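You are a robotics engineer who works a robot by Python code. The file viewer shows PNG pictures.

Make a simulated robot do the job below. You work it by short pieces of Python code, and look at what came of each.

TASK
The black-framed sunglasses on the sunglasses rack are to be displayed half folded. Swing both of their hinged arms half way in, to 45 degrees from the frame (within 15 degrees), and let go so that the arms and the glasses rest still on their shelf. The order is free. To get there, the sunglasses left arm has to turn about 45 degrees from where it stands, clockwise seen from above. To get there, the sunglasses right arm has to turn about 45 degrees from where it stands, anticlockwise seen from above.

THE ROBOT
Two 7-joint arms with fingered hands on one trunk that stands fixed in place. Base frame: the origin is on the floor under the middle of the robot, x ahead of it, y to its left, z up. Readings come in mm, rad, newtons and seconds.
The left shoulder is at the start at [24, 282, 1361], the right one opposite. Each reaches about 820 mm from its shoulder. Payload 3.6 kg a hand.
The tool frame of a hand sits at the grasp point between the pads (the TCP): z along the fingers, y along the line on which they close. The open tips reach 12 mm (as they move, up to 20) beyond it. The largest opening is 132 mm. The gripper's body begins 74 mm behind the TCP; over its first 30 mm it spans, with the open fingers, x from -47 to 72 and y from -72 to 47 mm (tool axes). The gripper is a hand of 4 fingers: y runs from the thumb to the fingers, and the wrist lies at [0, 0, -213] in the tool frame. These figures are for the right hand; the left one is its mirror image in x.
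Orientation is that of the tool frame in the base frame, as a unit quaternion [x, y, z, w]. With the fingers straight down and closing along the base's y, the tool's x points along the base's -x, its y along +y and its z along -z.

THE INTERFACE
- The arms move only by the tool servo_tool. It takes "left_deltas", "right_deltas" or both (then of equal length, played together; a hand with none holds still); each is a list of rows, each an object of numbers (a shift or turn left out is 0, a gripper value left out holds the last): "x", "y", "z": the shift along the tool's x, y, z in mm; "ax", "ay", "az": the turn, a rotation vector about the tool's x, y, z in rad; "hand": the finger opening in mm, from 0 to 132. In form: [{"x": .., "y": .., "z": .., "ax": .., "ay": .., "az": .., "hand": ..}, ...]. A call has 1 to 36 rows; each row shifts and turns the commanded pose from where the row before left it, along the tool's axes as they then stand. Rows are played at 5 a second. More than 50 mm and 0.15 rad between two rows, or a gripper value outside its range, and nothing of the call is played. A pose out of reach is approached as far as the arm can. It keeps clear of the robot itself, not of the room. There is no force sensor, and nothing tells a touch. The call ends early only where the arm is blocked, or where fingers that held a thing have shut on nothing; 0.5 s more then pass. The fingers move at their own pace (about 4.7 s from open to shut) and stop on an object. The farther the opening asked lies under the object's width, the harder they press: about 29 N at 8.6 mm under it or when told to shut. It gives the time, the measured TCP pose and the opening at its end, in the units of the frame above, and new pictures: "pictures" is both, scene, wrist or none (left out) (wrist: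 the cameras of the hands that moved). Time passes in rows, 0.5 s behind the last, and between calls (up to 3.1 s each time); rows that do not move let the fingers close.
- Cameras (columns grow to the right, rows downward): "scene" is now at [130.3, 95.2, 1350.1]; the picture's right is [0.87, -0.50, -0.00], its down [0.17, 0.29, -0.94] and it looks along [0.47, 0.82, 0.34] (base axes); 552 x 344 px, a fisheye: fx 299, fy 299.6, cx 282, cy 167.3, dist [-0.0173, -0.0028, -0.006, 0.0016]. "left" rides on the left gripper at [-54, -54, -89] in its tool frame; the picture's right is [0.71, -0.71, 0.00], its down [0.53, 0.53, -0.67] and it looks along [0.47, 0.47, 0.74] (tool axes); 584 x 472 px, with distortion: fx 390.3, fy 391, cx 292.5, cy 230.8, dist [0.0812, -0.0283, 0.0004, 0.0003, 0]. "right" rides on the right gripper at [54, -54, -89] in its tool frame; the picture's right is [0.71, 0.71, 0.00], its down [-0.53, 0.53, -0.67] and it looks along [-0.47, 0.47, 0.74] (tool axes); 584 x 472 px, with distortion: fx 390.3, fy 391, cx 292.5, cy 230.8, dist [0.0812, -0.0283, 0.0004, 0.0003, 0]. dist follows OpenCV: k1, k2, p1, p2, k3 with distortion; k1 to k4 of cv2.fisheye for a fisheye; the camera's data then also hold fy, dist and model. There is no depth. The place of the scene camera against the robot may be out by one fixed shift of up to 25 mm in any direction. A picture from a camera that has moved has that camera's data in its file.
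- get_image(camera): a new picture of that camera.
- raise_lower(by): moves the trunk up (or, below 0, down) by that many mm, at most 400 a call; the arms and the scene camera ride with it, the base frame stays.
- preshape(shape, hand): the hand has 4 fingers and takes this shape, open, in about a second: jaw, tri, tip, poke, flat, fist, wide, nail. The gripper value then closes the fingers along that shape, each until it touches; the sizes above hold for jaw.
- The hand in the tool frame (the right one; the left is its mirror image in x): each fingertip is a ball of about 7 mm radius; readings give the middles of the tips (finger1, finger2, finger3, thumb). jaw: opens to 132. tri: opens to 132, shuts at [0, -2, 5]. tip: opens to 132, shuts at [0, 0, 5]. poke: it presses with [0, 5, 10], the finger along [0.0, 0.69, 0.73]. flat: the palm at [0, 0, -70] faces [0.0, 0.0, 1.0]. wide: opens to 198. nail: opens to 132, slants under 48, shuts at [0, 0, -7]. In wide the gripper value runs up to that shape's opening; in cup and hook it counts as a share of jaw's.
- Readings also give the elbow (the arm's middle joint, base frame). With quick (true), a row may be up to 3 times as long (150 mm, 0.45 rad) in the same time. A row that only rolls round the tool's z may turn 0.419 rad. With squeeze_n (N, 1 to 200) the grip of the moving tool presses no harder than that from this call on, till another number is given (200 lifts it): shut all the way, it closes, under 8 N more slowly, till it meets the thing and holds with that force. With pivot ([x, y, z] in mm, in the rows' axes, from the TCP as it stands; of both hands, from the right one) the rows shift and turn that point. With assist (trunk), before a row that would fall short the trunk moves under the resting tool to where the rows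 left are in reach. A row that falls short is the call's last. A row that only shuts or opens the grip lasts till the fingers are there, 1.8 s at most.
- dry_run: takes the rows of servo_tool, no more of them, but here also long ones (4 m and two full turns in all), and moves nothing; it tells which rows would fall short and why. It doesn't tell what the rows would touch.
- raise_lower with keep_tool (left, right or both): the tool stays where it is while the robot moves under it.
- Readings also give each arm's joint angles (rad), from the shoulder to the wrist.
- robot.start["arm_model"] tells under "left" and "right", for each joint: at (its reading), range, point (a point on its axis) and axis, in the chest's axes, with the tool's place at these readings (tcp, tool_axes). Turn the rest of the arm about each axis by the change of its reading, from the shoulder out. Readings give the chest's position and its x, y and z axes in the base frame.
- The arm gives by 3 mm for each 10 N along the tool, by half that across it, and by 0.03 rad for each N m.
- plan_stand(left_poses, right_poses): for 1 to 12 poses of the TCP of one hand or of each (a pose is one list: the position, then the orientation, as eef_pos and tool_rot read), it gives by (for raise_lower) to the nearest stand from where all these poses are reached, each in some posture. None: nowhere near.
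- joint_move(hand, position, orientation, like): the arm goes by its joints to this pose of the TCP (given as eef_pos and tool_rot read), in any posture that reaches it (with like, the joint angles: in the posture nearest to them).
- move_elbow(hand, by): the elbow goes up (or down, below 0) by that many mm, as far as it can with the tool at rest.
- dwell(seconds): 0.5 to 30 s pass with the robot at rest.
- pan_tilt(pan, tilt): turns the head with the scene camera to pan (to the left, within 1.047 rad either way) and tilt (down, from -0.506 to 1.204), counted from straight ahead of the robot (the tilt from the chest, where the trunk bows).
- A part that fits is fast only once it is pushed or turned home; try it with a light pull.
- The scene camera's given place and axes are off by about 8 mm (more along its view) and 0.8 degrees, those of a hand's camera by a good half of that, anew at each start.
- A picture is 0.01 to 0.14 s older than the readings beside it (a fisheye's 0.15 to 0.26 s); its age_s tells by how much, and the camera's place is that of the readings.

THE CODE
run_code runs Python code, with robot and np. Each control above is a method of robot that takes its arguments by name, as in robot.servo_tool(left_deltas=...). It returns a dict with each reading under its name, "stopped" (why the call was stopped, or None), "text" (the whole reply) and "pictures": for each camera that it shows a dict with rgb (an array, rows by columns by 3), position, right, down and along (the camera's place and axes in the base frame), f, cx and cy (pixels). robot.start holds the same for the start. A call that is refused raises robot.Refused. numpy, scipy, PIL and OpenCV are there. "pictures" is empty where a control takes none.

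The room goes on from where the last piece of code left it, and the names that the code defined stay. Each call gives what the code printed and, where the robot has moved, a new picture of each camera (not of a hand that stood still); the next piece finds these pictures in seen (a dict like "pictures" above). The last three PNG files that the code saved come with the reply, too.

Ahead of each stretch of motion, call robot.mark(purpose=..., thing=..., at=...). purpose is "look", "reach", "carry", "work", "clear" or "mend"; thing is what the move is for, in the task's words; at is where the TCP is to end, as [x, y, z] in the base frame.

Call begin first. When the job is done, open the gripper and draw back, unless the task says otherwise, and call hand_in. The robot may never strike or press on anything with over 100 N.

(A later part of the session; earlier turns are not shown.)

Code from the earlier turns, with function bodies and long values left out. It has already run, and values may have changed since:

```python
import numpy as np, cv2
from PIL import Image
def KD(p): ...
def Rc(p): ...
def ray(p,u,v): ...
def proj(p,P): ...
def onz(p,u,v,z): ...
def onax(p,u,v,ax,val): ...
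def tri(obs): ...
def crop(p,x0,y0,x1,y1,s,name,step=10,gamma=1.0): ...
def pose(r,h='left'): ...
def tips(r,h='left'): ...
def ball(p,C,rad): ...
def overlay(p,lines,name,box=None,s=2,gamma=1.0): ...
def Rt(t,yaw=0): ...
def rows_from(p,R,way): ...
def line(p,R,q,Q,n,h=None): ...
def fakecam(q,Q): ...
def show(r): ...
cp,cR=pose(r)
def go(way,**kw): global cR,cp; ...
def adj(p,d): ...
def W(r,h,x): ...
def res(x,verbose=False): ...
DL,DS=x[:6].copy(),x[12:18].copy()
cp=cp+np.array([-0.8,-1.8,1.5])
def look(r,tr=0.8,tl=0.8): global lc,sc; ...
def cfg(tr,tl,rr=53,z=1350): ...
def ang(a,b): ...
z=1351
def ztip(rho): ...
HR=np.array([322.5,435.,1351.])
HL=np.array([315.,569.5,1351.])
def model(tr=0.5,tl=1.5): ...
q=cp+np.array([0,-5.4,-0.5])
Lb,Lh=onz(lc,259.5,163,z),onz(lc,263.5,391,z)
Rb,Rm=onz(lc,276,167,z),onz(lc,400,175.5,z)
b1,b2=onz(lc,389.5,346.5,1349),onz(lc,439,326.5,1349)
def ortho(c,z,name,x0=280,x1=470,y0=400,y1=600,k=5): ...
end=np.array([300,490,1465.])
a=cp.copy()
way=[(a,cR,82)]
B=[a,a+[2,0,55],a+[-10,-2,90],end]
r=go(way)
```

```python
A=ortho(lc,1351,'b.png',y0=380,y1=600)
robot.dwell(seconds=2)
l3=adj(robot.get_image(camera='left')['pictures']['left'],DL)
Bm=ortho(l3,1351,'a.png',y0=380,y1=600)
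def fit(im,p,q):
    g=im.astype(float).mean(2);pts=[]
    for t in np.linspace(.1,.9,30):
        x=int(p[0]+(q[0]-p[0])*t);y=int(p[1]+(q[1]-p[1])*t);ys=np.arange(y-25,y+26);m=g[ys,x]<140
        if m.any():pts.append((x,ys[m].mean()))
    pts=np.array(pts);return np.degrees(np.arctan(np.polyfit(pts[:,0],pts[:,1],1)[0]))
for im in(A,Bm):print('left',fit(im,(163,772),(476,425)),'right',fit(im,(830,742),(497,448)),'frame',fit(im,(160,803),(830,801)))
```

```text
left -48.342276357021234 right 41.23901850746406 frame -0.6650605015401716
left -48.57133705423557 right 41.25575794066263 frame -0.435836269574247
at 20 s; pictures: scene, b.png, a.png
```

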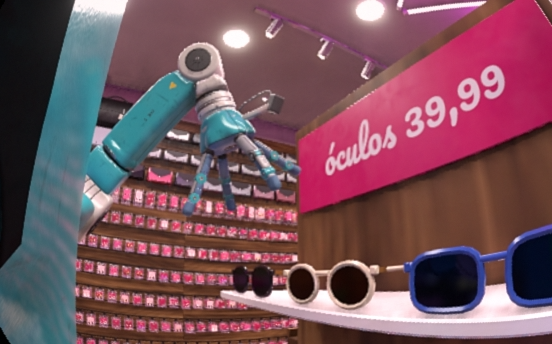

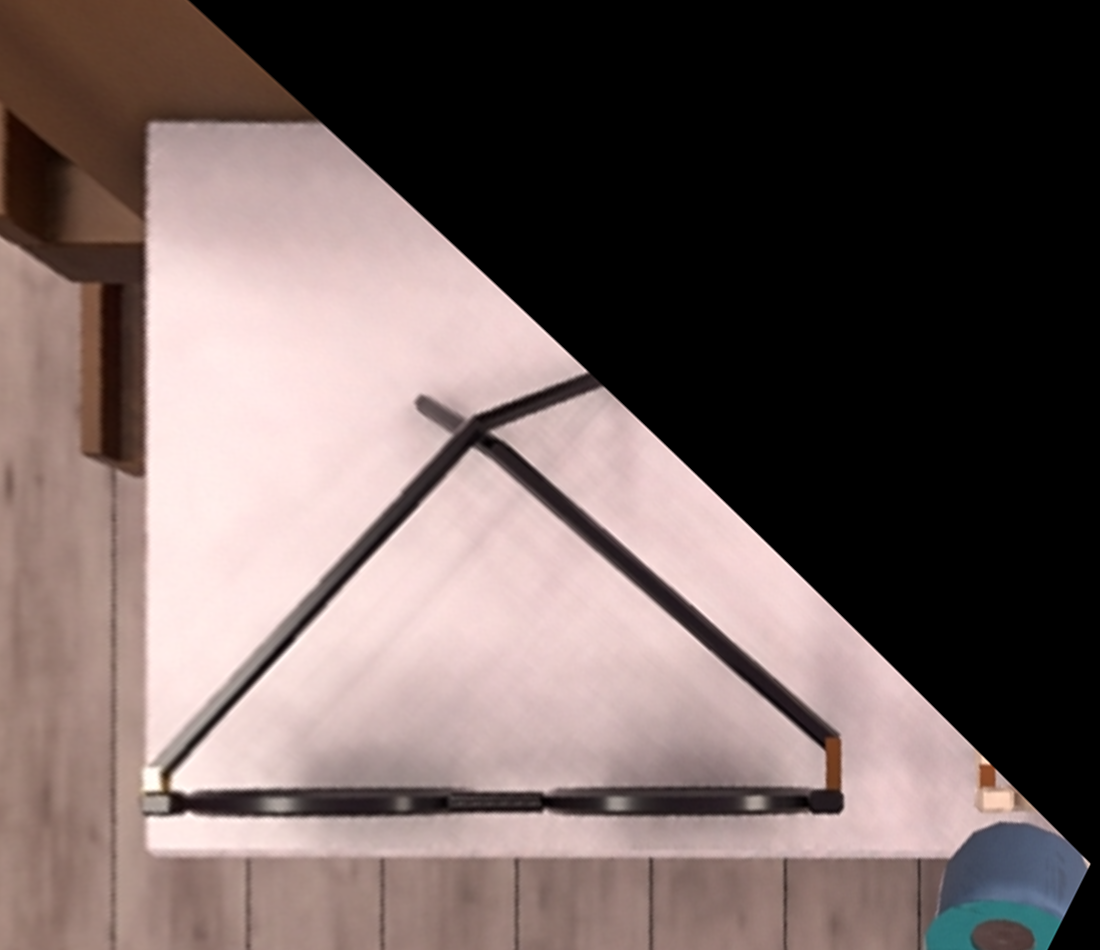

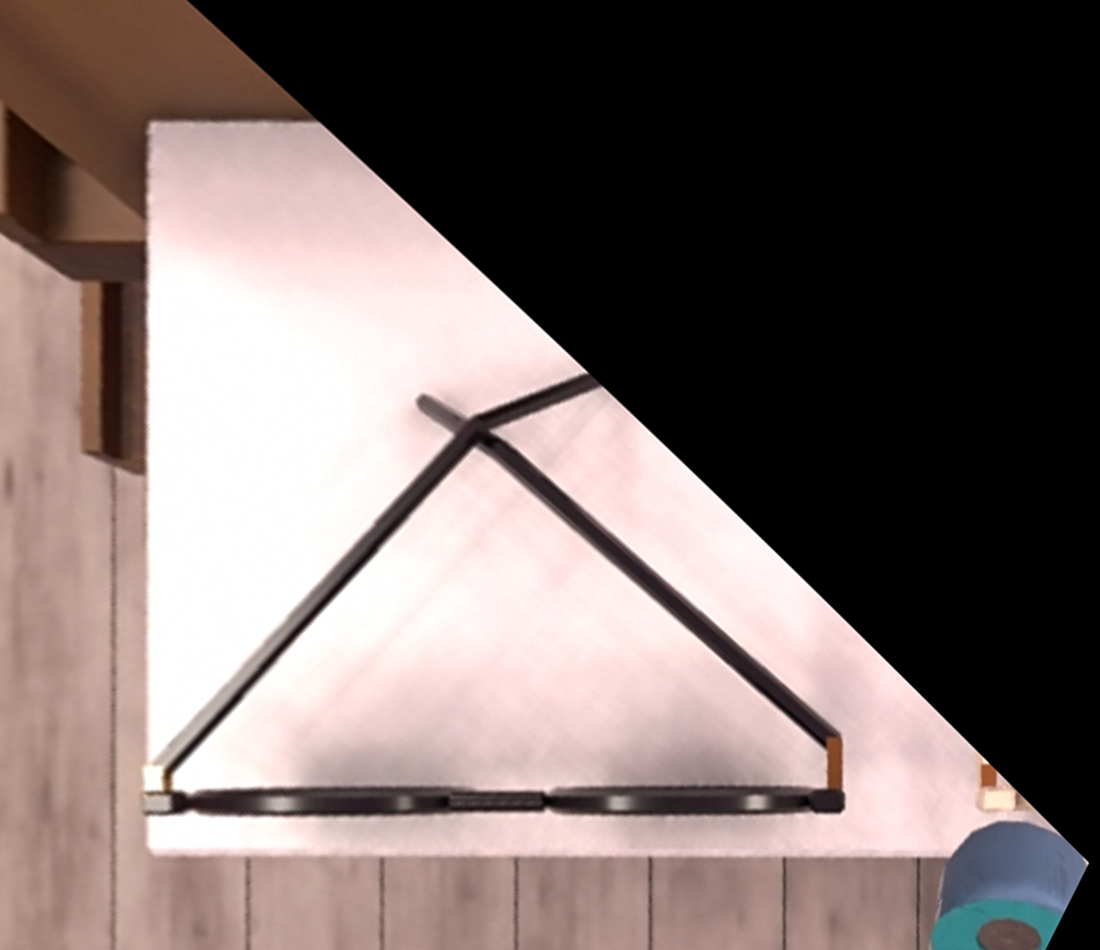

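Request:
hand_in()

```text
Handed in.
```

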